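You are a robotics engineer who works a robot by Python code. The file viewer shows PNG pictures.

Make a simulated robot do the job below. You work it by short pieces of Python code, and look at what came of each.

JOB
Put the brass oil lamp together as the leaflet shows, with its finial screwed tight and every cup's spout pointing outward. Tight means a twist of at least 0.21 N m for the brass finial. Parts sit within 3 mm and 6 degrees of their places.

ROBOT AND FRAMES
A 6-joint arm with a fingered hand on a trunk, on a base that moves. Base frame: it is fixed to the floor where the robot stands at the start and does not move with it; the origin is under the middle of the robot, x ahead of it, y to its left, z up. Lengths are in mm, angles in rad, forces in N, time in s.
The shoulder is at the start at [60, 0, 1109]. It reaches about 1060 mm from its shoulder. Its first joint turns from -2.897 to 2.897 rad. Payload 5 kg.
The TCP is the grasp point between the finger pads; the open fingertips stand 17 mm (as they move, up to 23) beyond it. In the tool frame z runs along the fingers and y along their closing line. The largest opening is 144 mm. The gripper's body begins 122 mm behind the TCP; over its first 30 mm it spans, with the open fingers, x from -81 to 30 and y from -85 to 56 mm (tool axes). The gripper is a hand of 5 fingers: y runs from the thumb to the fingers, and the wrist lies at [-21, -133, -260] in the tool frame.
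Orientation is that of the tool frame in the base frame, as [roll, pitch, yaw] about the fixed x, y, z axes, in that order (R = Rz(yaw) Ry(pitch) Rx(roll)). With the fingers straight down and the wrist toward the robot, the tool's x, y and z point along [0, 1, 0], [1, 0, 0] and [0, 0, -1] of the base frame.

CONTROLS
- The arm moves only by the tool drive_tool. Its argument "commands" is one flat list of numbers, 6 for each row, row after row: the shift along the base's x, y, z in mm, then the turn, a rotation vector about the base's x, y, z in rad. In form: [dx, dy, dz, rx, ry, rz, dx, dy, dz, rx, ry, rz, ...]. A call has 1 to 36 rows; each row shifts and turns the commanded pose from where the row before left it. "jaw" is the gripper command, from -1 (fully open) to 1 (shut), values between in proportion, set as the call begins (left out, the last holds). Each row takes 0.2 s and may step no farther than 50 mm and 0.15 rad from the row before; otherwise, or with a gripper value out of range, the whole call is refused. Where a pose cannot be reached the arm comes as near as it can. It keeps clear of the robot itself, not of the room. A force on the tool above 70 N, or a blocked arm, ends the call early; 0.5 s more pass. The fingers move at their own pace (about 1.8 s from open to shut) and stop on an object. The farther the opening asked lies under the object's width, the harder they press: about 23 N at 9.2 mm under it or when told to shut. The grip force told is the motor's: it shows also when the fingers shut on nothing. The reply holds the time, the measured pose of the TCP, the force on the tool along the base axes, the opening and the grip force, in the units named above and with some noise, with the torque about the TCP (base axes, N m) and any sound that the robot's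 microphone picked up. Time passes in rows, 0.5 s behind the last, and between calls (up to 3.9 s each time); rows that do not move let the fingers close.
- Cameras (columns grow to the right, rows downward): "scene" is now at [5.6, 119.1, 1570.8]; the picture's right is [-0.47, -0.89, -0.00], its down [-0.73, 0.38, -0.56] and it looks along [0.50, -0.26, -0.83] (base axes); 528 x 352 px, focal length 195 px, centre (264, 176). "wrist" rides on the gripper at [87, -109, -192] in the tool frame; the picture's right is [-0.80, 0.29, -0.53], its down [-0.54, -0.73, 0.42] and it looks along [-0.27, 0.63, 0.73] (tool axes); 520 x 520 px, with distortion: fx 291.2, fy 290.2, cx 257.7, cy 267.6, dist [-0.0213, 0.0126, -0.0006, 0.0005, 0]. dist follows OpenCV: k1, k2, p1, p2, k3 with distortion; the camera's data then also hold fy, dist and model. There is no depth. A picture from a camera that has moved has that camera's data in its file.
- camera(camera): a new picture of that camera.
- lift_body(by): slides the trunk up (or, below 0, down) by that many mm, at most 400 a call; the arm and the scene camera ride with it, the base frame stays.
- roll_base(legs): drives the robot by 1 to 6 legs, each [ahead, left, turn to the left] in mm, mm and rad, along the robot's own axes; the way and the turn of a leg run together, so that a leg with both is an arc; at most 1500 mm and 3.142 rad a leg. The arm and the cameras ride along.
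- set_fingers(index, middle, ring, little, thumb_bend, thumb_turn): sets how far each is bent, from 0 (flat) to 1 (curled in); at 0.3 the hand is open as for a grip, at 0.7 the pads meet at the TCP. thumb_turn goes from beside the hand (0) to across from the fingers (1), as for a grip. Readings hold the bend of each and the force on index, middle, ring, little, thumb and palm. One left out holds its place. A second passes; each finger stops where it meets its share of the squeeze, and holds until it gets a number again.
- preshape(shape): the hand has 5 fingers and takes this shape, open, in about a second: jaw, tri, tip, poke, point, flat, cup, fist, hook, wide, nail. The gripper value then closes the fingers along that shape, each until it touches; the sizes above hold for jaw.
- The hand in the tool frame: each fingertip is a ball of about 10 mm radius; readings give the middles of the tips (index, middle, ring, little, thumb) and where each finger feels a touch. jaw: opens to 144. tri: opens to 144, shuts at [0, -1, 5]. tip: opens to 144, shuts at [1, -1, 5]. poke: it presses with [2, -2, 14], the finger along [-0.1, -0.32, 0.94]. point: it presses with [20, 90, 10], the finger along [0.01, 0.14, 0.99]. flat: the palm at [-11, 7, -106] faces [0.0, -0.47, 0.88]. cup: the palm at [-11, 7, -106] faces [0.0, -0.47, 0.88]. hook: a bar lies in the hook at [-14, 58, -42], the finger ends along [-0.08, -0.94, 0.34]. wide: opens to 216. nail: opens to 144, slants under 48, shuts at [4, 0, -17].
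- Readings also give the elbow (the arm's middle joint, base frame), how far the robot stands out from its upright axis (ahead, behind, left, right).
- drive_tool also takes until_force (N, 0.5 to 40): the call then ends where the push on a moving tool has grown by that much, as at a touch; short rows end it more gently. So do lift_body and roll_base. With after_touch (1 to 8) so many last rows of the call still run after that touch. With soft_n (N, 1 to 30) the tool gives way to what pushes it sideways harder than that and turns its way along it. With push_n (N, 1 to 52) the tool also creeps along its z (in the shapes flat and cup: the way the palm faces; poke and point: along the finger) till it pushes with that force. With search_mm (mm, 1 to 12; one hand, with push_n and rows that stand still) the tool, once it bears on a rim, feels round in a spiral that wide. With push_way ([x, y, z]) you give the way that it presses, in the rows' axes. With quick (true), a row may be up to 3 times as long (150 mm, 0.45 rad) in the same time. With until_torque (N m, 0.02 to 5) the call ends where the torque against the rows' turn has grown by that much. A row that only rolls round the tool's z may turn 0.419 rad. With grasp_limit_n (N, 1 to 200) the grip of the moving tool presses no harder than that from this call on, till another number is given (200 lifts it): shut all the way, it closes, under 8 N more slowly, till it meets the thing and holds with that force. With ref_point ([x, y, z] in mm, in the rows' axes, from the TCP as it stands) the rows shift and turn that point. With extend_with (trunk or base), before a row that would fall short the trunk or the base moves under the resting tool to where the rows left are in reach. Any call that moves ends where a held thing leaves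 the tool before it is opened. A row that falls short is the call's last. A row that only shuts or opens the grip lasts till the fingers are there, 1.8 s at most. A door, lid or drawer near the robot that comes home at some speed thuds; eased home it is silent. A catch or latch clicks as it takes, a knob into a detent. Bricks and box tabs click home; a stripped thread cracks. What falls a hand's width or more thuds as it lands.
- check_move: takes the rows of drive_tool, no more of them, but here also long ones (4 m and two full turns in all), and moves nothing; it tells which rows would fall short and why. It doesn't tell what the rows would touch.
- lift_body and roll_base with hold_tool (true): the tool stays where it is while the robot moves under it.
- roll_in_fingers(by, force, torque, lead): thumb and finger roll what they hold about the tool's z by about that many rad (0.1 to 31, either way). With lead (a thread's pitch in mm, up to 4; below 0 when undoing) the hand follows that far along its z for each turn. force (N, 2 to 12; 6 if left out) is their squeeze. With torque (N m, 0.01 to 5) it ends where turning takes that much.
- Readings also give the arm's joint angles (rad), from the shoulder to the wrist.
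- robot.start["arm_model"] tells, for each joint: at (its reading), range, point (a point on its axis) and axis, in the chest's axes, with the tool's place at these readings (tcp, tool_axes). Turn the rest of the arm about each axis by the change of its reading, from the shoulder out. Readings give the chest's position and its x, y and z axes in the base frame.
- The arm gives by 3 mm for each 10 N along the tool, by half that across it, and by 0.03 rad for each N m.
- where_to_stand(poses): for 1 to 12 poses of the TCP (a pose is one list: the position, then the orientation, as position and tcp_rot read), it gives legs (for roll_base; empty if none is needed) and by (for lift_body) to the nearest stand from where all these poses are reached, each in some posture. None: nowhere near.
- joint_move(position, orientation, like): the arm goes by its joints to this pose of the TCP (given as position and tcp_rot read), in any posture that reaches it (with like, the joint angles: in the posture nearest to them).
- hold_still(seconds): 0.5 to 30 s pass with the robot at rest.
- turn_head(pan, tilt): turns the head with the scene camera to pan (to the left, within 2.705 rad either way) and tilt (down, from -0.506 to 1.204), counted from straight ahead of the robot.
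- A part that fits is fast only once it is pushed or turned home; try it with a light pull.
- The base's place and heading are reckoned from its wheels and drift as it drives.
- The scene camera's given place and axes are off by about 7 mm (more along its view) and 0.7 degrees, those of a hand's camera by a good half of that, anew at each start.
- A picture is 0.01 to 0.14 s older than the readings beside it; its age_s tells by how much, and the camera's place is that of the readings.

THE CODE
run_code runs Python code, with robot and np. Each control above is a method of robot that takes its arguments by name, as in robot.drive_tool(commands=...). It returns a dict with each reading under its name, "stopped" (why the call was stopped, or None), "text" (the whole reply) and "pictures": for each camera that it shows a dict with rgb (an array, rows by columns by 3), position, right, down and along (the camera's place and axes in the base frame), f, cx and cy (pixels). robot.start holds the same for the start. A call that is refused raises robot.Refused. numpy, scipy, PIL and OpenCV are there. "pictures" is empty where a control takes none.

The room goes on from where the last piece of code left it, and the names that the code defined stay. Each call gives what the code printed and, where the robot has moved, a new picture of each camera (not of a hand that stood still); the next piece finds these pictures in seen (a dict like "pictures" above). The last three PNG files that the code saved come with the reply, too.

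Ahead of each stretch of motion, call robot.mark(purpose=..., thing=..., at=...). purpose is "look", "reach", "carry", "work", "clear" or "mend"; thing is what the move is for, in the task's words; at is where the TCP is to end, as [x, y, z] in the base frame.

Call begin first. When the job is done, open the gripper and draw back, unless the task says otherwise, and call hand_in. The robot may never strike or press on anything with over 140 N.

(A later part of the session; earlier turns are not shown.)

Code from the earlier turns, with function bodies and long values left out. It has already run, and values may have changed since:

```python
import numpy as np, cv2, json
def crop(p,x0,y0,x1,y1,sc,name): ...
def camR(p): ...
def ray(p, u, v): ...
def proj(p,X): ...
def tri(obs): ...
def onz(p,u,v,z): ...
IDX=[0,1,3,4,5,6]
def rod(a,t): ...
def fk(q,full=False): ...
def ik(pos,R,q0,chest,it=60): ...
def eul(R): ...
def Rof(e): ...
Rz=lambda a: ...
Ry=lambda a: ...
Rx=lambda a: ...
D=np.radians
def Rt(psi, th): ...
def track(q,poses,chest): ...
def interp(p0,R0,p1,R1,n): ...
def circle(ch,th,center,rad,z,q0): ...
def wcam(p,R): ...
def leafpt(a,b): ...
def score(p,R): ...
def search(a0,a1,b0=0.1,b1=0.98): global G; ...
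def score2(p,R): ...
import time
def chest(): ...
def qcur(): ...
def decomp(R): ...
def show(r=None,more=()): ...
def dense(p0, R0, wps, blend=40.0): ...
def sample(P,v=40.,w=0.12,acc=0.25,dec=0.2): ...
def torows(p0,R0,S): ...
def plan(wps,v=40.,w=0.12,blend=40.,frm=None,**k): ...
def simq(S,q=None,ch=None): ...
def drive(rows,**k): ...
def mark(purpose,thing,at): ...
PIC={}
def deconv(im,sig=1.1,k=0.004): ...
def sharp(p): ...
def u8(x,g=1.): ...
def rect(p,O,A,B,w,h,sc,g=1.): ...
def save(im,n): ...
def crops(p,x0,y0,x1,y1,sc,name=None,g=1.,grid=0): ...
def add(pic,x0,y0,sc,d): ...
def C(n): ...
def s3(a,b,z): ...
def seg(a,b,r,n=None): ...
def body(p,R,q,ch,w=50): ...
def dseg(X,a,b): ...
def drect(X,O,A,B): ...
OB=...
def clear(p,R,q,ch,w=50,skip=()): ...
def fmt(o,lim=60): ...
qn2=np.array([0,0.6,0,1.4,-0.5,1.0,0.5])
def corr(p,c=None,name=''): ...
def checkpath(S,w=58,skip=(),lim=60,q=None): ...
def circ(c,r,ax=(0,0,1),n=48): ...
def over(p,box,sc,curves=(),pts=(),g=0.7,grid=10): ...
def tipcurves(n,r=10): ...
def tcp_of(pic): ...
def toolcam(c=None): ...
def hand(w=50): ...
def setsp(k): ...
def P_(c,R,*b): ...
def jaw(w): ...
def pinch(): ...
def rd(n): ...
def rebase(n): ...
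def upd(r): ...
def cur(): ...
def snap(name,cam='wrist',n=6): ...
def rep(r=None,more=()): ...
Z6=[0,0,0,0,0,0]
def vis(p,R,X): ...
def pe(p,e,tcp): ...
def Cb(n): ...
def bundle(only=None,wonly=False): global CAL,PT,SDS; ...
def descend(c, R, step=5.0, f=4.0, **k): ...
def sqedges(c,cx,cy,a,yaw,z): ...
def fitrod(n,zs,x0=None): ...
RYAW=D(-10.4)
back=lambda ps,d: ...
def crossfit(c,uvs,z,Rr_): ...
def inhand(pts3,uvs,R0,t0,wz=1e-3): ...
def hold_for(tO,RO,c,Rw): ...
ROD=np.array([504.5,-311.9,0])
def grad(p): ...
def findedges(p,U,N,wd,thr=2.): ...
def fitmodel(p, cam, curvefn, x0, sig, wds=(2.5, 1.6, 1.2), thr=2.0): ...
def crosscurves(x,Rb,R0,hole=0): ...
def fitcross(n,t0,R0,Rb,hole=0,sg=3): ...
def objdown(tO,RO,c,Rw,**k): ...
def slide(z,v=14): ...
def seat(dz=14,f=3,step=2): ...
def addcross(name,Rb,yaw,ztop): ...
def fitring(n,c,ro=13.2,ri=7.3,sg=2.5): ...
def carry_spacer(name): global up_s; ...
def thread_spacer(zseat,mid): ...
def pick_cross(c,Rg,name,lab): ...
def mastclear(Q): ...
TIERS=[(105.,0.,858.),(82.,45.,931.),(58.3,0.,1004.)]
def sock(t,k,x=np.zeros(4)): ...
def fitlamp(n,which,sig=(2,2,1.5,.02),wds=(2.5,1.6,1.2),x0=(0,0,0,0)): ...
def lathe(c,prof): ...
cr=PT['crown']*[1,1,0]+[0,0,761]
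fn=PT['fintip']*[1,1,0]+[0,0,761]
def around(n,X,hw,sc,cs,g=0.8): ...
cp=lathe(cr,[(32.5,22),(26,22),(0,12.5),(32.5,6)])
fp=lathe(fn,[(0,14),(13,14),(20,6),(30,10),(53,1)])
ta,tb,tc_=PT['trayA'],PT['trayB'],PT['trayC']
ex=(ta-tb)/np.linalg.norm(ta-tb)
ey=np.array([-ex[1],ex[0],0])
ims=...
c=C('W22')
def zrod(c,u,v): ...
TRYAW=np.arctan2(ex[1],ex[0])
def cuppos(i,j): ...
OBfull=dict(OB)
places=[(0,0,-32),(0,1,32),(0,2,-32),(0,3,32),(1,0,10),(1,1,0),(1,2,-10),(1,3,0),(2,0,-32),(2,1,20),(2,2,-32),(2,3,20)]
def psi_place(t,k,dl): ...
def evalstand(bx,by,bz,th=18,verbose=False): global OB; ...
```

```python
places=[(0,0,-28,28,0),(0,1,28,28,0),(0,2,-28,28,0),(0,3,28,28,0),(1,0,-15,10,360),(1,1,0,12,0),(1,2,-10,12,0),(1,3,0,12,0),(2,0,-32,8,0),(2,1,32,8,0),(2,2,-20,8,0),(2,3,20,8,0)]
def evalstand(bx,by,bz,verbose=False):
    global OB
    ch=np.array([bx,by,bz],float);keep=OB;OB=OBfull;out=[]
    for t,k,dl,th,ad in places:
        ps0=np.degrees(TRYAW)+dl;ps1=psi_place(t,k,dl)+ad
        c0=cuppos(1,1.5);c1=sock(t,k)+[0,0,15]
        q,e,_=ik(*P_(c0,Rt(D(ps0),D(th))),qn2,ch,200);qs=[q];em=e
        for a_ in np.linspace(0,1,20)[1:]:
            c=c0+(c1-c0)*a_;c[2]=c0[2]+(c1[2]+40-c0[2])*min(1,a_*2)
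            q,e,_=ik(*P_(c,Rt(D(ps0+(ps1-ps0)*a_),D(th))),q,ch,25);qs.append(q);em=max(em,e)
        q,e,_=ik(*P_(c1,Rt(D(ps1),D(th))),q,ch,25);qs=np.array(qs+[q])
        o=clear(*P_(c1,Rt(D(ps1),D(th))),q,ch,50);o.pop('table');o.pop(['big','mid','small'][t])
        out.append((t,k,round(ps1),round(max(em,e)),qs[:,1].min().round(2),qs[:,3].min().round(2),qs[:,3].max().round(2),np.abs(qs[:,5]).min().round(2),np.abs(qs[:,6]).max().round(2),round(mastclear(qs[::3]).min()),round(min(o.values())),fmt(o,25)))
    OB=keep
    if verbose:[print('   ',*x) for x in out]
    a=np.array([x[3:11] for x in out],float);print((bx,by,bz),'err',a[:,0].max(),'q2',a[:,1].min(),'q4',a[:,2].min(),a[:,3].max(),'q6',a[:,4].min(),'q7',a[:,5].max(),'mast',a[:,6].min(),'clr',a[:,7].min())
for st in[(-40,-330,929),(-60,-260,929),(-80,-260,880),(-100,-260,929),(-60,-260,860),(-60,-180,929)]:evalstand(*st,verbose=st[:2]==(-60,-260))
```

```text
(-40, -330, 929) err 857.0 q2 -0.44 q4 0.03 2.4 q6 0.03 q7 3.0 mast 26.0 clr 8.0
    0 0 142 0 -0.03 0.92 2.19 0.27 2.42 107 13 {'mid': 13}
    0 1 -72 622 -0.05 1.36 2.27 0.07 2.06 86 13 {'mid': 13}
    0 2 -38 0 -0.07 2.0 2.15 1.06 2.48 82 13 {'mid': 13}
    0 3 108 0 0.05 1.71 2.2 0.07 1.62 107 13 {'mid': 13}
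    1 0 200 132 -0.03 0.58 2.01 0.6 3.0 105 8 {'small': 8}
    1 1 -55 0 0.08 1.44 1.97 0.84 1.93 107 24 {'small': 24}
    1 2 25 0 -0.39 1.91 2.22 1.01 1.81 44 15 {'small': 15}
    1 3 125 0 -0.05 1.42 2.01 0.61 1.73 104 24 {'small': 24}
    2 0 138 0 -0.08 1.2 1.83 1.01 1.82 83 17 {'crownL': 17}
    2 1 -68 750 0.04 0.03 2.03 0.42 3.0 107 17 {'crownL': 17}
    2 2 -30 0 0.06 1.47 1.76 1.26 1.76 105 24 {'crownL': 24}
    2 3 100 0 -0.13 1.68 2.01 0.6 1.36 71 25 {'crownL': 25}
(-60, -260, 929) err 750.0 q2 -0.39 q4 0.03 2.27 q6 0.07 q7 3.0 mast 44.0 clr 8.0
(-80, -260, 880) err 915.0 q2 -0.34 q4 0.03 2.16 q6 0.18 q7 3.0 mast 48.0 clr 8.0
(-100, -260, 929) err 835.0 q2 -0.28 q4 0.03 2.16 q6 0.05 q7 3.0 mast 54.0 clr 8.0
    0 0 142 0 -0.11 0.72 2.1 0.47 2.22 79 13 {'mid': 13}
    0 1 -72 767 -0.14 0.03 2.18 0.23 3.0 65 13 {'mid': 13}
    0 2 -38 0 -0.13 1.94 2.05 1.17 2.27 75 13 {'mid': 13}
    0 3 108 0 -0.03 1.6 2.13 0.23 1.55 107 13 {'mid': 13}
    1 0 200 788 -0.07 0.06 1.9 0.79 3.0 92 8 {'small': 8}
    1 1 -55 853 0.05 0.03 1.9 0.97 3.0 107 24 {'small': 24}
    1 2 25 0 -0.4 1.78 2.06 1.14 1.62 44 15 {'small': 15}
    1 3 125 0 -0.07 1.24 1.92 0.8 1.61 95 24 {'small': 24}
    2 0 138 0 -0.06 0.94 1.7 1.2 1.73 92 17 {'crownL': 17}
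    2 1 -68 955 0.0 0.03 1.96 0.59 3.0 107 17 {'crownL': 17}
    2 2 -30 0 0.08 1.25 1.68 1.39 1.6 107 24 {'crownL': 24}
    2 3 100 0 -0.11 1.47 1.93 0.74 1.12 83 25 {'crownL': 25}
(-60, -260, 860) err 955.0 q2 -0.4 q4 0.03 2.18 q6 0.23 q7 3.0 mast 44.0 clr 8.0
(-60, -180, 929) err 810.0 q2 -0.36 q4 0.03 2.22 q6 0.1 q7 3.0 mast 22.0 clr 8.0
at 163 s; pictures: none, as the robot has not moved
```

```python
def ikb(p,R,ch):
    # elbow-up, q6>0 branch, q5 in [-pi/2-.., ..]
    best=None
    az=-np.arctan2(p[1]-ch[1],p[0]-ch[0]-60)
    for q5 in(0,-1.2,1.2,-2.2,2.2):
        for q7 in(0,-1.8,1.8):
            q,e,_=ik(p,R,[az,0.2,0,1.8,q5,1.0,q7],ch,80)
            if e<0.5 and q[5]>0 and abs(q[0]-az)<1.3: return q,e
            if best is None or e<best[1]:best=(q,e)
    return best
for ch in([-60,-260,929.],[-60,-260,850.]):
  ch=np.array(ch);print(ch)
  for nm,c,th in(('tray near',cuppos(0,1),28),('tray far',cuppos(2,2),28),('tray near',cuppos(0,1),10)):
    for ps in(-32,-4,24):
        q,e=ikb(*P_(c,Rt(D(ps),D(th))),ch);print('  ',nm,th,ps,q[IDX].round(2),round(e))
  for t,k,ps,th in((0,1,-72,28),(2,1,-68,8),(1,0,-120,10),(1,0,-135,5),(1,0,190,10)):
        q,e=ikb(*P_(sock(t,k)+[0,0,15],Rt(D(ps),D(th))),ch);print('  ',t,k,ps,q[IDX].round(2),round(e))
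```

```text
[ -60. -260.  929.]
   tray near 28 -32 [ 0.25  0.12  2.22 -1.35  1.06  2.5 ] 0
   tray near 28 -4 [ 0.44 -0.03  2.4  -1.51  0.52  2.44] 0
   tray near 28 24 [ 0.72 -0.03  2.4   1.71  0.1  -1.13] 0
   tray far 28 -32 [ 0.32  0.45  1.76 -1.29  1.09  2.32] 0
   tray far 28 -4 [ 0.46  0.31  1.97 -1.34  0.53  2.22] 0
   tray far 28 24 [0.66 0.31 1.97 0.54 0.1  0.1 ] 0
   tray near 10 -32 [ 0.3   0.24  1.96 -1.13  1.3   1.94] 0
   tray near 10 -4 [ 0.37  0.09  2.16 -1.13  0.86  1.75] 0
   tray near 10 24 [ 0.54  0.    2.26 -0.88  0.39  1.25] 0
   0 1 -72 [-0.36  0.64  1.25 -1.39  2.53  2.33] 0
   2 1 -68 [-0.24  0.39  1.15 -1.64  2.86 -3.  ] 508
   1 0 -120 [ 0.02  0.77  0.68 -1.47  2.86 -3.  ] 345
   1 0 -135 [ 0.1   0.79  0.71 -1.09  2.86 -3.  ] 220
   1 0 190 [ 0.19  0.71  0.88 -0.37  2.45 -2.73] 0
[ -60. -260.  850.]
   tray near 28 -32 [ 0.25 -0.01  2.15 -1.27  1.19  2.25] 0
   tray near 28 -4 [ 0.44 -0.18  2.32 -1.13  0.62  1.95] 0
   tray near 28 24 [ 0.72 -0.18  2.32  0.33  0.27  0.18] 0
   tray far 28 -32 [ 0.32  0.35  1.69 -1.24  1.2   2.11] 0
   tray far 28 -4 [ 0.46  0.2   1.9  -1.07  0.64  1.86] 0
   tray far 28 24 [0.66 0.2  1.9  0.11 0.3  0.43] 0
   tray near 10 -32 [ 0.3   0.15  1.88 -1.13  1.47  1.75] 0
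   tray near 10 -4 [ 0.37 -0.02  2.07 -1.04  1.02  1.49] 0
   tray near 10 24 [ 0.54 -0.11  2.17 -0.65  0.59  0.89] 0
   0 1 -72 [-0.42  0.57  1.19 -1.69  2.86 -3.  ] 379
   2 1 -68 [-0.22  0.31  1.   -1.84  2.86 -3.  ] 585
   1 0 -120 [-0.07  0.55  0.53 -2.1   2.86 -3.  ] 584
   1 0 -135 [ 0.03  0.56  0.48 -1.99  2.86 -3.  ] 555
   1 0 190 [-0.34  1.05  0.03  2.86 -2.86  2.97] 702
at 163 s; pictures: none, as the robot has not moved
```

```python
def trackpath(c0,ps0,th0,c1,ps1,th1,ch,n=12,top=None):
    q,e=ikb(*P_(c0,Rt(D(ps0),D(th0))),ch)
    if e>1:return None
    qs=[q];top=top or c1[2]+35
    L=[(c0+[0,0,40],ps0,th0),(c0+[0,0,90],ps0,th0)]
    for a_ in np.linspace(0,1,n)[1:]:
        c=c0+(c1-c0)*a_;c[2]=c0[2]+90+(max(top,c0[2]+110)-c0[2]-90)*min(1,a_*2.5);L.append((c,ps0+(ps1-ps0)*a_,th0+(th1-th0)*a_))
    L.append((c1,ps1,th1))
    for c,ps,th in L:
        q,e,_=ik(*P_(c,Rt(D(ps),D(th))),q,ch,15);qs.append(q)
        if e>1:return None
    return np.array(qs)
def margin(qs):
    return min(qs[:,1].min()+0.55,qs[:,3].min()-0.25,2.566-qs[:,3].max(),np.abs(qs[:,5]).min()-0.1,2.86-qs[:,5].max(),3-np.abs(qs[:,6]).max(),2.86-np.abs(qs[:,4]).max())
opts={0:[(-28,28),(28,28)],1:[(-10,12),(10,12)],2:[(-30,8),(30,8)]}
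def best_for(t,k,ch):
    b=(-1,)
    for dl,th in opts[t]:
        ps1=psi_place(t,k,dl)
        for ad in((0,360) if ps1<-90 else (0,)):
            qs=trackpath(cuppos(1,1.5),np.degrees(TRYAW)+dl,th,sock(t,k)+[0,0,15],ps1+ad,th,ch)
            if qs is not None:
                m=margin(qs)
                if m>b[0]:b=(round(m,2),round(ps1+ad))
    return b
t0=time.time()
for bx,by in[(0,-100),(-20,-200),(-40,-300)]:
    for bz in(930,1010,1090):
        ch=np.array([bx,by,bz],float);print(ch,[best_for(t,k,ch) for t in range(3) for k in range(4)],round(time.time()-t0))
```

```text
[   0. -100.  930.] [(np.float64(0.25), 142), (np.float64(0.23), -72), (np.float64(0.16), -38), (np.float64(0.27), 108), (-1,), (np.float64(0.47), -65), (np.float64(0.17), 45), (np.float64(0.61), 115), (np.float64(0.57), 140), (-1,), (np.float64(0.5), -40), (np.float64(0.33), 50)] 1
[   0. -100. 1010.] [(np.float64(0.03), 142), (np.float64(0.1), -128), (np.float64(0.07), -38), (np.float64(0.24), 108), (-1,), (np.float64(0.57), -65), (np.float64(0.21), 45), (np.float64(0.42), 115), (np.float64(0.58), 140), (np.float64(0.07), -70), (np.float64(0.51), -40), (np.float64(0.34), 50)] 1
[   0. -100. 1090.] [(-1,), (-1,), (np.float64(0.04), -38), (np.float64(0.24), 108), (np.float64(0.19), -135), (np.float64(0.5), -65), (np.float64(0.11), 45), (np.float64(0.21), 115), (np.float64(0.46), 140), (np.float64(0.19), -130), (np.float64(0.53), -40), (np.float64(0.36), 50)] 2
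[ -20. -200.  930.] [(np.float64(0.25), 142), (np.float64(0.11), -72), (np.float64(0.25), -38), (np.float64(0.26), 52), (-1,), (np.float64(0.45), -45), (np.float64(0.06), 25), (np.float64(0.47), 115), (np.float64(0.45), 140), (-1,), (np.float64(0.41), -40), (np.float64(0.26), 110)] 3
[ -20. -200. 1010.] [(np.float64(0.04), 142), (np.float64(-0.0), -128), (np.float64(0.17), -38), (np.float64(0.12), 108), (-1,), (np.float64(0.58), -65), (np.float64(0.11), 25), (np.float64(0.44), 115), (np.float64(0.45), 140), (np.float64(0.07), -70), (np.float64(0.55), -40), (np.float64(0.24), 50)] 4
[ -20. -200. 1090.] [(-1,), (-1,), (np.float64(0.05), -38), (np.float64(0.16), 108), (np.float64(0.05), -135), (np.float64(0.55), -65), (np.float64(0.01), 25), (np.float64(0.22), 115), (np.float64(0.47), 140), (np.float64(0.16), -130), (np.float64(0.59), -40), (np.float64(0.27), 50)] 5
[ -40. -300.  930.] [(np.float64(0.25), 142), (np.float64(-0.07), -72), (np.float64(0.42), -38), (np.float64(0.16), 52), (-1,), (np.float64(0.36), -45), (np.float64(0.1), 25), (np.float64(0.41), 135), (np.float64(0.38), 140), (-1,), (np.float64(0.24), 20), (np.float64(0.35), 110)] 5
[ -40. -300. 1010.] [(np.float64(-0.0), 142), (np.float64(0.09), 232), (np.float64(0.26), -38), (np.float64(0.01), 52), (np.float64(0.08), 205), (np.float64(0.47), -65), (np.float64(0.15), 25), (np.float64(0.43), 115), (np.float64(0.39), 140), (-1,), (np.float64(0.52), -40), (np.float64(0.24), 110)] 8
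[ -40. -300. 1090.] [(-1,), (-1,), (np.float64(0.04), -38), (np.float64(0.14), 108), (np.float64(0.13), 205), (np.float64(0.49), -65), (np.float64(0.05), 25), (np.float64(0.23), 115), (np.float64(0.44), 140), (np.float64(0.22), -70), (np.float64(0.69), -40), (np.float64(0.26), 50)] 10
at 163 s; pictures: none, as the robot has not moved
```

```python
fn=np.array([749.8,-371.3,761.]);cr=np.array([681.8,-501.7,761.])
OB['fin']=(fn+[0,0,10],fn+[0,0,45],14);OB['crown']=(cr+[0,0,15],cr+[0,0,25],23)
OB['cups']=(cuppos(2,0)-[0,0,10],cuppos(2,3)-[0,0,10],24);OB['cups:1']=(cuppos(0,0)-[0,0,10],cuppos(2,0)-[0,0,10],24)
for ch in(chest(),np.array([0,-100,930.])):
    print(ch)
    for nm,c in(('crown',cr+[0,0,29]),('fin',fn+[0,0,14])):
        for ps in(-55,-30,0,30,60,90,120):
            P=P_(c,Rt(D(ps),0));q,e=ikb(*P,ch);print('  ',nm,ps,q[IDX].round(2),round(e),fmt(clear(*P,q,ch,55,skip=(nm,)),70))
    for ps in(-55,-30,0,30,60,90,120):
        P=P_(ROD+[0,0,1065],Rt(D(ps),0));q,e=ikb(*P,ch);print('   rod',ps,q[IDX].round(2),round(e),mastclear([q]).round())
```

```text
[ 93.8 -42.1 929.7]
   crown -55 [ 0.53  0.97  0.8  -1.26  2.03  1.35] 0 {'rod': 33, 'small': 50, 'cups': 43, 'table': 18}
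   crown -30 [ 0.53  0.74  1.19 -1.12  1.52  1.35] 0 {'rod': 53, 'fin': 62, 'small': 63, 'cups': 48, 'table': 18}
   crown 0 [ 0.58  0.56  1.49 -1.    0.99  1.16] 0 {'rod': 37, 'small': 43, 'cups': 52, 'table': 18}
   crown 30 [ 0.68  0.47  1.63 -0.63  0.55  0.6 ] 0 {'rod': 18, 'mid': 58, 'small': 36, 'cups': 57, 'table': 18}
   crown 60 [ 0.8   0.49  1.6   0.25  0.53 -0.71] 0 {'rod': 45, 'mid': 68, 'small': 44, 'cups': 39, 'table': 18}
   crown 90 [ 0.89  0.61  1.4   0.45  0.95 -1.55] 0 {'mid': 41, 'small': 57, 'cups': 31, 'table': 18}
   crown 120 [ 0.91  0.83  1.05  0.25  1.48 -2.08] 0 {'cups': 38, 'table': 18}
   fin -55 [ 0.33  1.01  0.76 -1.29  2.19  1.43] 0 {'crown': 67, 'big': 60, 'small': 64, 'leaf': 24, 'table': 3}
   fin -30 [ 0.31  0.79  1.16 -1.15  1.68  1.45] 0 {'crown': 62, 'big': 61, 'leaf': 35, 'table': 3}
   fin 0 [ 0.33  0.58  1.49 -1.07  1.15  1.33] 0 {'big': 68, 'leaf': 66, 'table': 3}
   fin 30 [ 0.42  0.46  1.68 -0.88  0.66  0.99] 0 {'crown': 65, 'small': 60, 'leaf': 47, 'table': 3}
   fin 60 [ 0.54  0.43  1.72 -0.06  0.39 -0.15] 0 {'rod': 23, 'crown': 70, 'stack': 65, 'big': 54, 'small': 15, 'leaf': 34, 'table': 3}
   fin 90 [ 0.65  0.52  1.59  0.51  0.7  -1.33] 0 {'rod': 15, 'stack': 67, 'big': 55, 'mid': 52, 'small': 27, 'leaf': 30, 'table': 3}
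   fin 120 [ 0.7   0.69  1.32  0.4   1.2  -1.91] 0 {'rod': 29, 'crown': 69, 'mid': 49, 'small': 28, 'leaf': 36, 'table': 3}
   rod -55 [ 0.38  0.09  1.45 -1.56  2.51  1.05] 0 [107.]
   rod -30 [ 0.35 -0.07  1.63 -1.34  2.08  1.  ] 0 [85.]
   rod 0 [ 0.4  -0.26  1.81 -1.08  1.62  0.75] 0 [27.]
   rod 30 [ 0.56 -0.38  1.91 -0.67  1.24  0.22] 0 [-12.]
   rod 60 [ 0.78 -0.37  1.9  -0.13  1.16 -0.63] 0 [1.]
   rod 90 [ 0.93 -0.24  1.79  0.13  1.45 -1.44] 0 [50.]
   rod 120 [ 0.97 -0.05  1.6   0.05  1.86 -2.09] 0 [107.]
[   0. -100.  930.]
   crown -55 [ 0.41  1.18  0.43 -1.34  2.28  1.27] 27 {'rod': -23, 'stack': 31, 'mid': 49, 'small': 5, 'cups': 43, 'table': 18}
   crown -30 [ 0.39  0.97  0.8  -1.2   1.8   1.23] 0 {'rod': 10, 'fin': 62, 'stack': 67, 'small': 35, 'cups': 48, 'table': 18}
   crown 0 [ 0.42  0.72  1.23 -1.03  1.19  1.15] 0 {'rod': 18, 'small': 36, 'cups': 52, 'table': 18}
   crown 30 [ 0.51  0.59  1.44 -0.75  0.71  0.74] 0 {'rod': 16, 'stack': 69, 'mid': 58, 'small': 36, 'cups': 57, 'table': 18}
   crown 60 [ 0.62  0.58  1.46 -0.    0.54 -0.34] 0 {'rod': 53, 'mid': 68, 'small': 43, 'cups': 39, 'table': 18}
   crown 90 [ 0.72  0.68  1.29  0.39  0.88 -1.32] 0 {'mid': 41, 'small': 57, 'cups': 31, 'table': 18}
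   crown 120 [ 0.76  0.91  0.91  0.26  1.42 -1.9 ] 0 {'cups': 38, 'table': 18}
   fin -55 [ 0.22  1.17  0.48 -1.24  2.29  1.49] 50 {'rod': 57, 'crown': 67, 'big': 60, 'mid': 58, 'small': 22, 'leaf': 24, 'table': 3}
   fin -30 [ 0.2   1.15  0.51 -1.32  2.08  1.18] 0 {'crown': 62, 'big': 61, 'mid': 68, 'small': 35, 'leaf': 35, 'table': 3}
   fin 0 [ 0.21  0.81  1.11 -1.09  1.38  1.24] 0 {'big': 68, 'small': 67, 'leaf': 66, 'table': 3}
   fin 30 [ 0.27  0.64  1.4  -0.9   0.85  0.98] 0 {'rod': 51, 'crown': 65, 'small': 50, 'leaf': 47, 'table': 3}
   fin 60 [ 0.38  0.58  1.49 -0.33  0.5   0.17] 0 {'rod': 7, 'crown': 70, 'stack': 57, 'big': 54, 'small': 11, 'leaf': 34, 'table': 3}
   fin 90 [ 0.49  0.65  1.39  0.36  0.68 -1.03] 0 {'rod': 7, 'stack': 61, 'big': 55, 'mid': 52, 'small': 26, 'leaf': 30, 'table': 3}
   fin 120 [ 0.55  0.82  1.1   0.36  1.17 -1.71] 0 {'rod': 26, 'crown': 69, 'mid': 49, 'small': 28, 'leaf': 36, 'table': 3}
   rod -55 [ 0.22  0.32  1.16 -1.86  2.86  0.83] 12 [107.]
   rod -30 [ 0.18  0.15  1.38 -1.45  2.28  1.  ] 0 [107.]
   rod 0 [ 0.19 -0.06  1.61 -1.18  1.77  0.86] 0 [85.]
   rod 30 [ 0.3  -0.21  1.76 -0.85  1.33  0.48] 0 [43.]
   rod 60 [ 0.48 -0.25  1.8  -0.33  1.11 -0.25] 0 [29.]
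   rod 90 [ 0.65 -0.17  1.73  0.07  1.27 -1.11] 0 [67.]
   rod 120 [ 0.72  0.01  1.55  0.12  1.67 -1.8 ] 0 [107.]
at 163 s; pictures: none, as the robot has not moved
```

```python
c0=pinch();R0=cur()[1]
mark('clear','small cross',c0+[0,0,70])
r=drive([[0,0,-1.6,0,0,0]]+[Z6]*4,jaw=jaw(62));rep(r)
Rc=Rt(D(-28),D(0));gc=cr+[0,0,29.3]
rows,S=plan([P_(c0+[0,0,82],R0,30),P_([670,-450,1075],Rt(D(-35),D(3)),90),P_(gc+[0,0,90],Rc,30),P_(gc+[0,0,38],Rc)],v=42);Q,E,m=checkpath(S,60);print(mastclear(Q).min())
assert min(m.values())>10
mark('reach','crown',gc)
r=drive(rows);rep(r)
snap('W41')
t=fitring('W41',cr+[0,0,33],ro=22.8,ri=7.3)
save(over(C('W41'),(170,260,310,410),7,[circ(t,22.8),circ(t,7.3),circ(t-[0,0,8],22.8)]),'a.png')
```

```text
t 164.6 pinch [ 504.9 -311.4 1001.6] ang [-54.8  12.    0.1] F [-0.3, -0.3, -1.1] T [0.0, 0.02, 0.01] w 61.0 g 0.0 ff [0.0, 0.0, 0.1, 0.0] tips [0.8, 41.3, 6.2] [0.6, -42.1, 4.0] stop None
   mean force [0.11, -0.05, 0.67]
rows 16 ikerr 0.0 q end [ 0.53  0.7   1.17 -1.13  1.56  1.26] min|q6| 1.56 q4 0.87 1.76 maxdq 0.17 clear {'rod': 11, 'crown': 24, 'stack': 29, 'small': 16, 'table': 57}
91.48407686779875
t 168.6 pinch [ 681.7 -501.6  828. ] ang [-28.   -0.1   0.4] F [0.0, 0.5, 0.1] T [-0.04, -0.04, 0.0] w 61.6 g 0.0 ff [0.1, 0.0, 0.0, 0.1] tips [0.8, 41.3, 6.2] [0.6, -42.1, 4.0] stop None
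W41 ring [ 683.77 -500.79   23.26    7.21] (48, 62, 0.25)
at 169 s; pictures: scene, wrist, a.png
```

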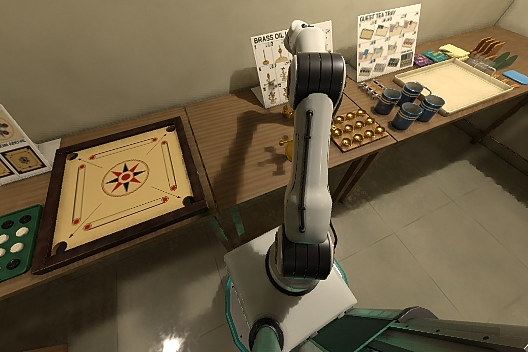

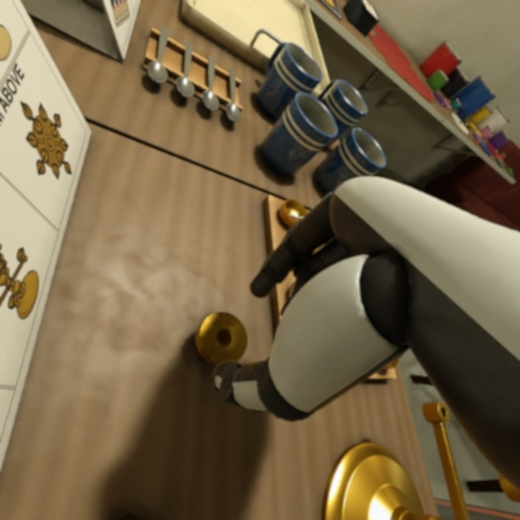

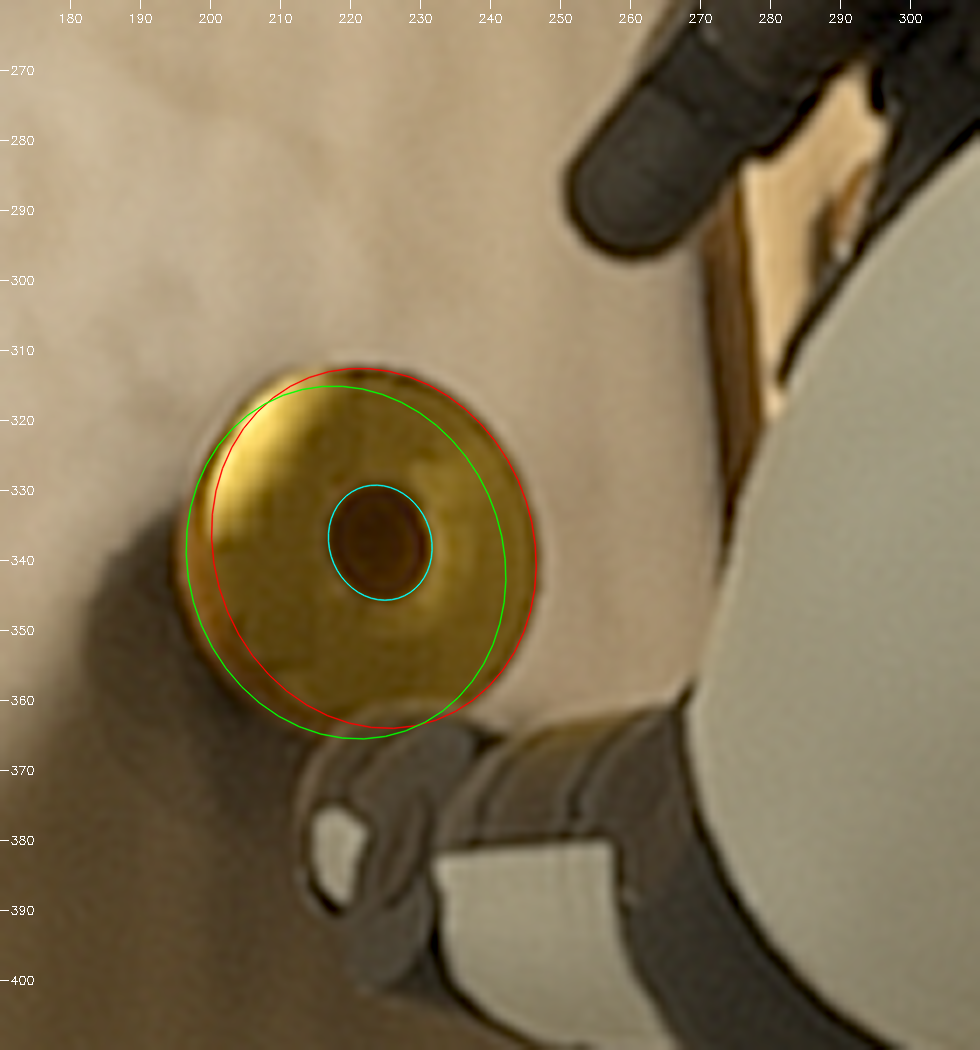

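```python
gc=np.array([683.2,-501.2,790.])
rows,S=plan([P_(gc+[0,0,20],Rc,10),P_(gc,Rc)],v=12,dec=0.2)
r=drive(rows);rep(r)
d=gc-pinch()
r=drive([np.r_[d*0.6,0,0,0] if np.linalg.norm(d)>1.5 else Z6]+[Z6]*5,jaw=1,grasp_limit_n=12);rep(r)
snap('W42');t=fitring('W42',gc+[0,0,4],ro=22.8,ri=7.3)
save(over(C('W42'),(190,260,310,390),8,[circ(t,22.8),circ(t,7.3),circ(t-[0,0,8],22.8)]),'a.png')
assert r['grip_force']>9
OB.pop('crown');c0=pinch();ROD=np.array([504.6,-312.3,0]);Rk=Rt(D(-22),0)
rows,S=plan([P_(c0+[0,0,150],Rc,60),P_([640,-440,1110],Rk,70),P_(ROD+[0,0,1108],Rk,14),P_(ROD+[0,0,1093],Rk)],v=40,acc=0.2,dec=0.14);Q,E,m=checkpath(S,46);print(mastclear(Q).min())
assert min(m.values())>12
mark('carry','crown',ROD+[0,0,1039])
r=drive(rows);rep(r);snap('W43')
t=fitring('W43',pinch()+[0,0,4],ro=22.8,ri=7.3)
x,cs=fitlamp('W43',[(0,0),(0,1),(0,3),(1,0),(1,3),(2,0)])
save(over(C('W43'),(60,260,310,490),5,cs+[circ(t,22.8),circ(t,7.3)]),'b.png')
```

```text
t 170.5 pinch [ 682.8 -501.5  789.6] ang [-28.1  -0.2   0. ] F [-0.3, -0.3, 0.6] T [0.03, 0.02, -0.01] w 61.6 g 0.1 ff [0.0, 0.0, 0.0, 0.1] tips [0.8, 41.3, 6.2] [0.6, -42.1, 4.0] stop None
t 172.6 pinch [ 682.7 -501.7  789.4] ang [-28.2  -0.2   0. ] F [0.1, -0.4, -0.3] T [0.01, 0.0, -0.02] w 41.4 g 12.1 ff [11.2, 0.0, 11.2, 0.1] tips [-0.1, 30.1, 5.4] [0.4, -32.2, 4.1] stop None
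   mean force [0.02, -0.05, 0.03]
   touch [[2.3, 23.6, 6.5], None, None, None, [-0.4, -23.8, 3.6]]
W42 ring [ 683.23 -501.62   23.07    7.21] (41, 62, 0.41)
rows 18 ikerr 0.0 q end [ 0.36 -0.11  1.6  -1.32  2.03  0.87] min|q6| 1.51 q4 0.91 1.6 maxdq 0.15 clear {'rod': 40, 'cups': 55, 'table': 26}
72.06754525194863
t 177.3 pinch [ 504.4 -310.7 1093.2] ang [-21.7   0.1  -0.3] F [-0.7, -0.6, -1.9] T [0.02, -0.01, 0.04] w 40.5 g 12.0 ff [10.6, 0.0, 11.5, 0.1] tips [-0.1, 30.1, 5.4] [-1.2, -32.3, 4.0] stop None
   touch [[1.8, 22.4, 5.7], None, None, None, [-1.1, -24.0, 4.0]]
W43 ring [ 504.4  -310.64   23.51    7.43] (43, 62, 0.37)
W43 lamp offset [-0.7  -0.37  0.13] yaw -0.11 (246, 264, 0.44)
at 177 s; pictures: scene, wrist, a.png, b.png
```

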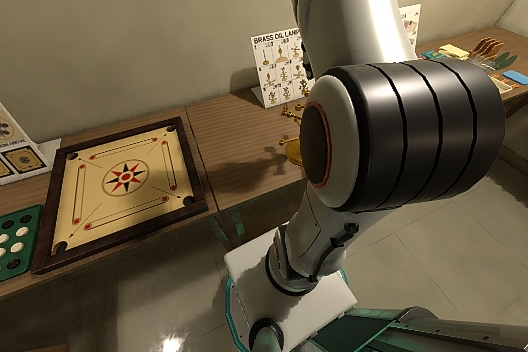

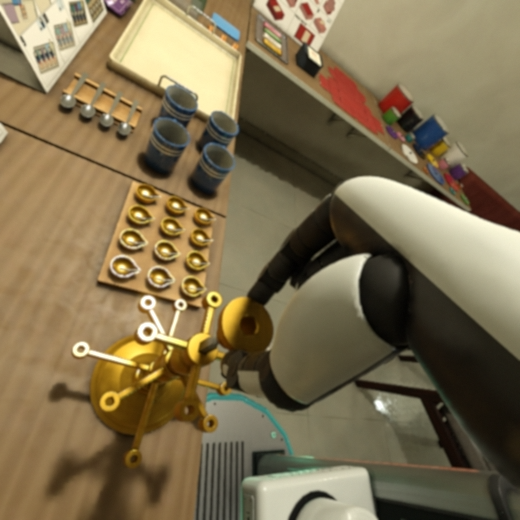

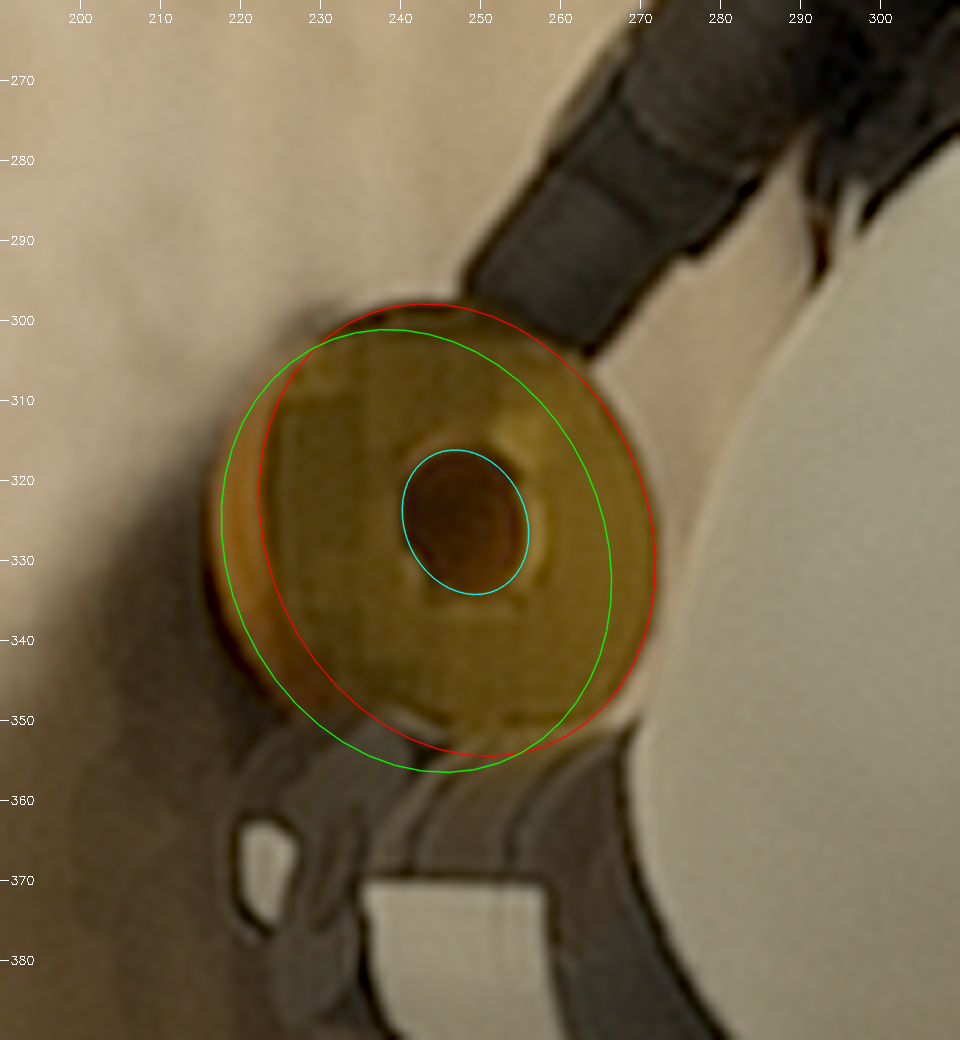

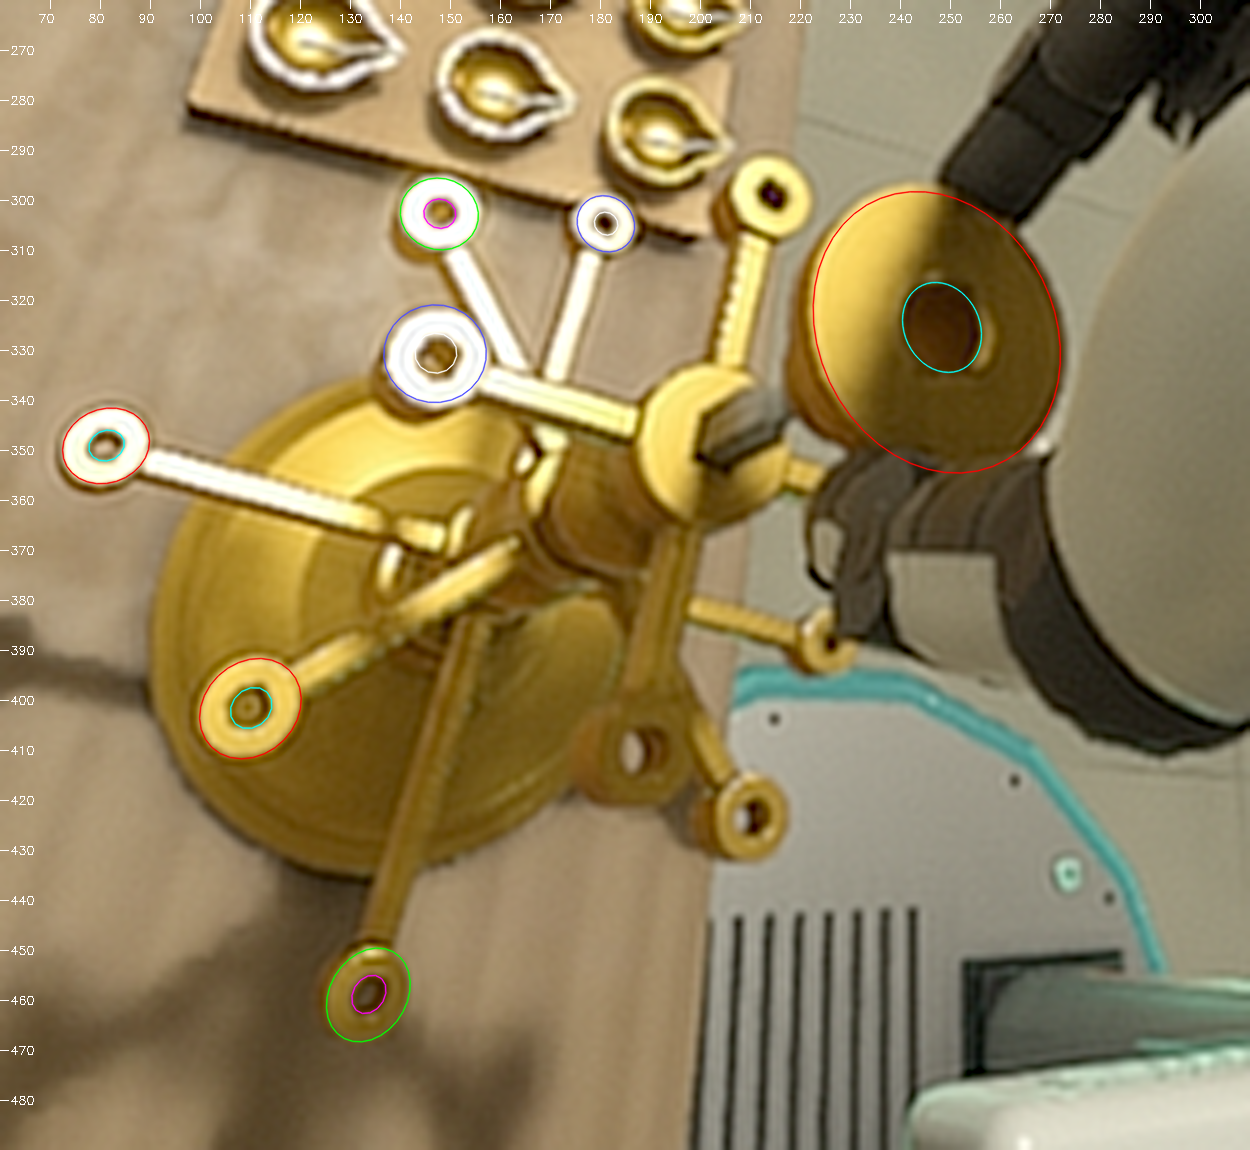

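```python
p0,R0=cur();tgt=ROD+[-0.4,-0.3,0];d=(tgt-t)*[1,1,0]
rows=[np.r_[d[:2],-5,0,0,0]]+[[0,0,-5,0,0,0]]*9+[[0,0,-2,0,0,0]]*9
r=drive(rows,until_force=3.5);rep(r)
snap('W44');t=fitring('W44',pinch()+[0,0,4],ro=22.8,ri=7.3)
save(over(C('W44'),(190,270,310,380),9,[circ(t,22.8),circ(t,7.3),circ(ROD+[0,0,1052.5],3.2)]),'a.png')
```

```text
t 181.2 pinch [ 505.4 -313.7 1036.3] ang [-21.7   0.1  -0.3] F [-0.8, 0.0, -0.7] T [0.02, 0.02, -0.01] w 39.8 g 11.9 ff [10.6, 0.0, 11.6, 0.0] tips [-0.4, 29.8, 5.8] [-1.1, -31.5, 3.8] stop stopped in row 17: the force on the tool changed by as much as was asked; the commanded pose now lies on the row's line, as far along as the tool got
   touch [[1.7, 22.9, 6.2], None, None, None, [-1.4, -22.8, 3.7]]
   stopped in row 17 the force on the tool changed by as much as was asked; the commanded pose now lies on the row's line, as far along as the tool got
W44 ring [ 505.5  -313.79   23.64    7.59] (40, 62, 0.44)
at 181 s; pictures: scene, wrist, a.png
```

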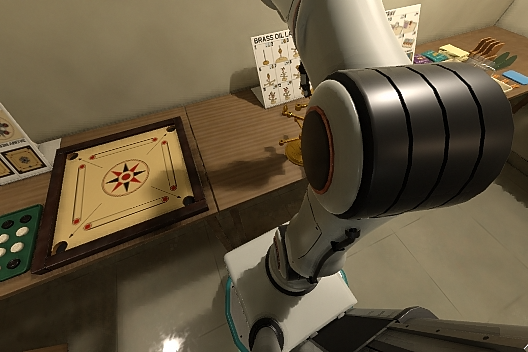

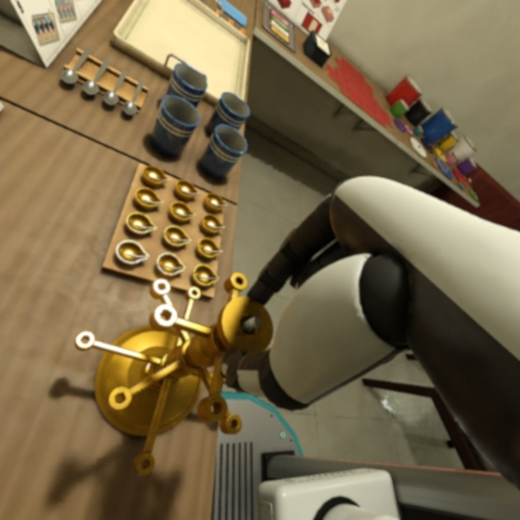

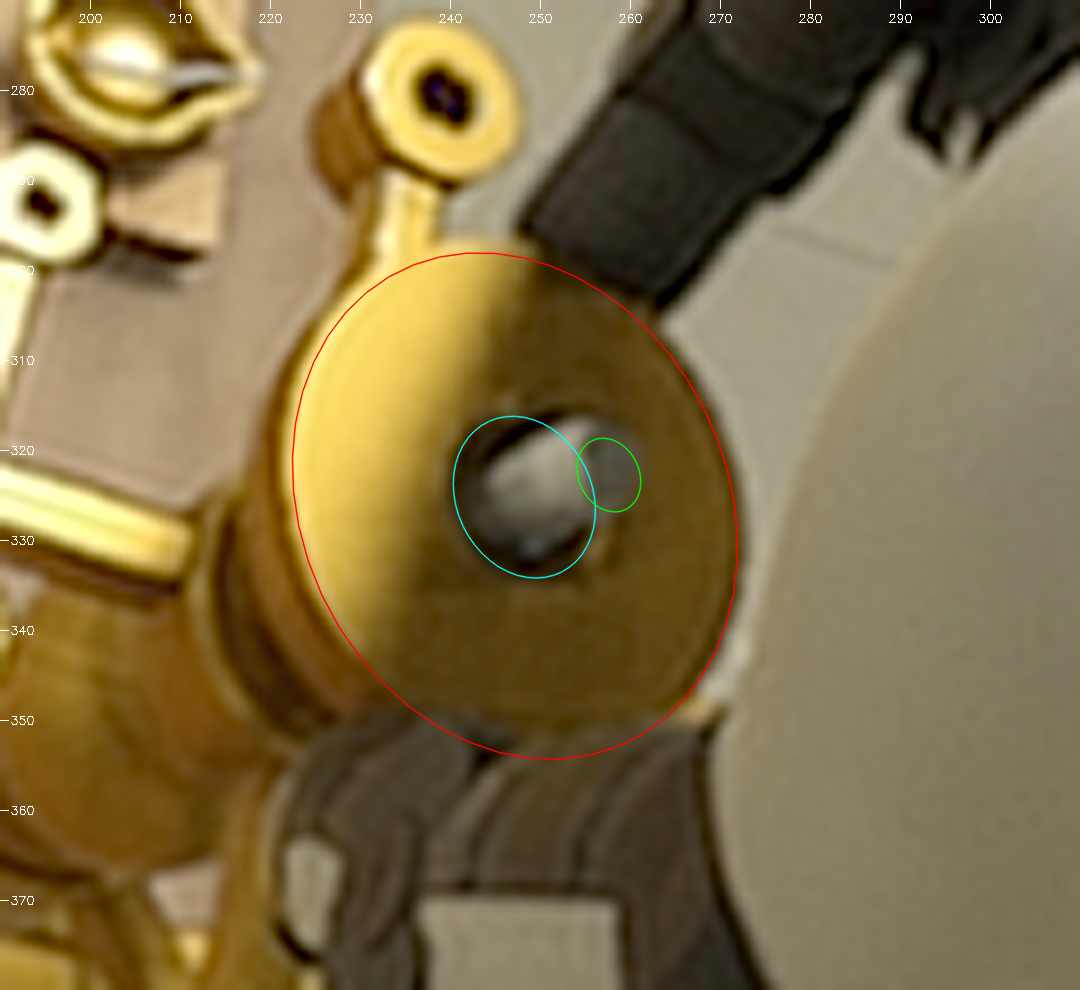

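```python
OB['crownL']=(ROD+[0,0,1030],ROD+[0,0,1034],23)
c0=pinch();R0=cur()[1]
mark('clear','crown',c0+[0,0,50])
r=drive([[0,0,-0.8,0,0,0]]+[Z6]*2,jaw=jaw(54));rep(r)
Rf=Rt(D(-15),0);gf=fn+[0,0,12.5]
rows,S=plan([P_(c0+[0,0,62],R0,25),P_([720,-360,1075],Rf,90),P_(gf+[0,0,100],Rf,30),P_(gf+[0,0,58],Rf)],v=42);Q,E,m=checkpath(S,54);print(mastclear(Q).min())
assert min(v for k,v in m.items() if k not in('crownL','fin'))>10
mark('reach','finial',gf)
r=drive(rows);rep(r)
snap('W45',n=10)
fp=lathe(fn,[(0,14.5),(13.5,14.5),(30,11.5),(56,1)])
save(np.hstack([over(C('W45'),(170,290,270,390),7,fp),over(C('W45'),(170,290,270,390),7,[])]),'a.png')
```

```text
t 183.1 pinch [ 504.7 -314.1 1034.9] ang [-21.7   0.1  -0.3] F [0.4, -0.1, -0.1] T [-0.01, -0.01, 0.03] w 53.7 g 0.0 ff [0.0, 0.1, 0.1, 0.1] tips [0.3, 37.3, 6.1] [-1.2, -39.5, 4.3] stop None
   mean force [0.2, 0.19, -0.03]
rows 16 ikerr 0.0 q end [ 0.31  0.63  1.27 -1.12  1.52  1.29] min|q6| 1.52 q4 0.99 1.74 maxdq 0.13 clear {'rod': 17, 'fin': 20, 'stack': 54, 'small': 29, 'crownL': 3, 'table': 60}
66.81406513434065
t 187.3 pinch [ 749. -370.  833.] ang [-15.3  -0.1   0. ] F [0.7, -1.0, -0.7] T [0.0, -0.01, -0.02] w 53.5 g 0.0 ff [0.0, 0.0, 0.0, 0.0] tips [0.3, 37.3, 6.1] [-1.2, -39.5, 4.3] stop None
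at 187 s; pictures: scene, wrist, a.png
```

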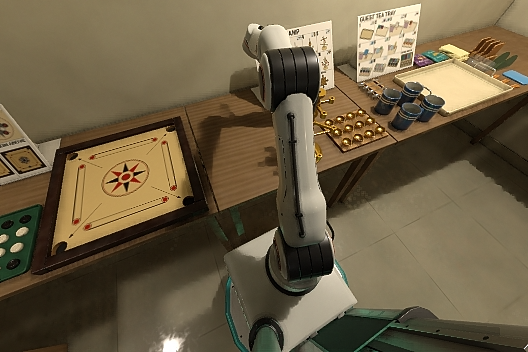

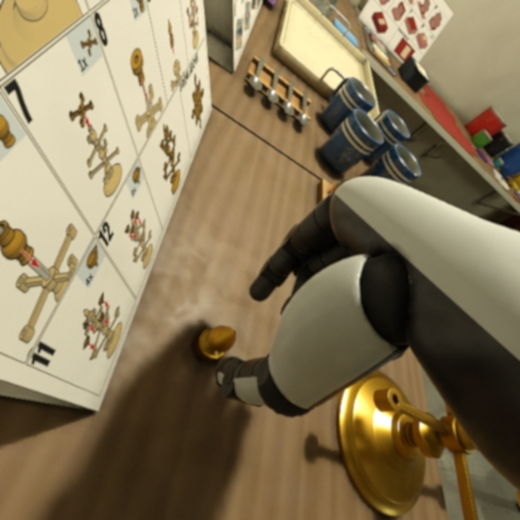

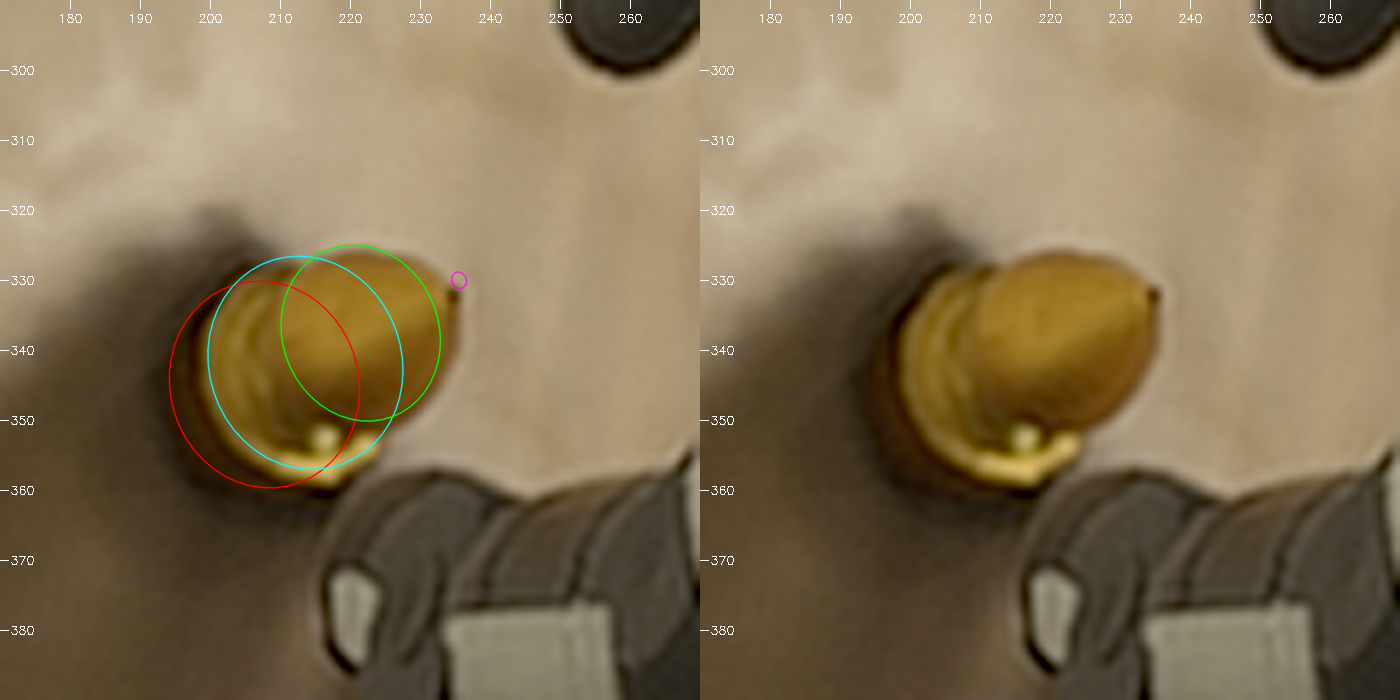

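```python
fo=PT['fintip']*[1,1,0]+[0,0,785];ob=[]
for n,(a_,b_) in(('W16',(224,76)),('W24',(821-504,109)),('W37',(1263-1008,50))):
    u=proj(Cb(n),fo)[0];x0,y0=int(u[0]-36),int(u[1]-36);ob.append((C(n),x0+a_/7,y0+b_/7))
ob.append((C('W45'),234.7,332));X,e=tri(ob);print(X,e,onz(C('W45'),234.7,332,X[2]))
x,st=fitmodel(PIC['W45'],C('W45'),lambda x:[circ([x[0],x[1],x[2]],x[3],n=40)[10:34]],[*onz(C('W45'),234.7,332,X[2])[:2],774.5,15],np.array([.7,.7,1.5,.5]),wds=(1.6,1.2,1.));print(x,st)
gf=np.r_[(X[:2]+2*onz(C('W45'),234.7,332,X[2])[:2])/3,772.3]
r=descend(gf,Rf,step=5,f=2.,m=2,jaw=jaw(46));rep(r)
snap('W46')
fn=gf*[1,1,0]+[0,0,761];fp=lathe(fn,[(0,15),(13.5,15),(30,11.8),(56,1)])
save(np.hstack([over(C('W46'),(200,270,300,380),7,fp),over(C('W46'),(200,270,300,380),7,[])]),'a.png')
```

```text
[ 750.114 -369.259  816.905] [0.9, 0.5, 0.6, 0.2] [ 750.311 -369.4    816.905]
[ 750.296 -369.758  774.87    14.649] (21, 24, 0.18)
t 190.7 pinch [ 751.1 -369.6  772.8] ang [-14.8   0.3  -0.2] F [0.5, 0.6, 2.1] T [-0.04, -0.01, -0.02] w 45.4 g 0.0 ff [0.7, 0.1, 0.1, 0.1] tips [0.3, 32.7, 7.0] [0.0, -34.6, 3.6] stop stopped in row 13: the force on the tool changed by as much as was asked; the commanded pose now lies on the row's line, as far along as the tool got
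   touch [[3.9, 35.6, 17.8], None, None, None, None]
   stopped in row 13 the force on the tool changed by as much as was asked; the commanded pose now lies on the row's line, as far along as the tool got
at 191 s; pictures: scene, wrist, a.png
```

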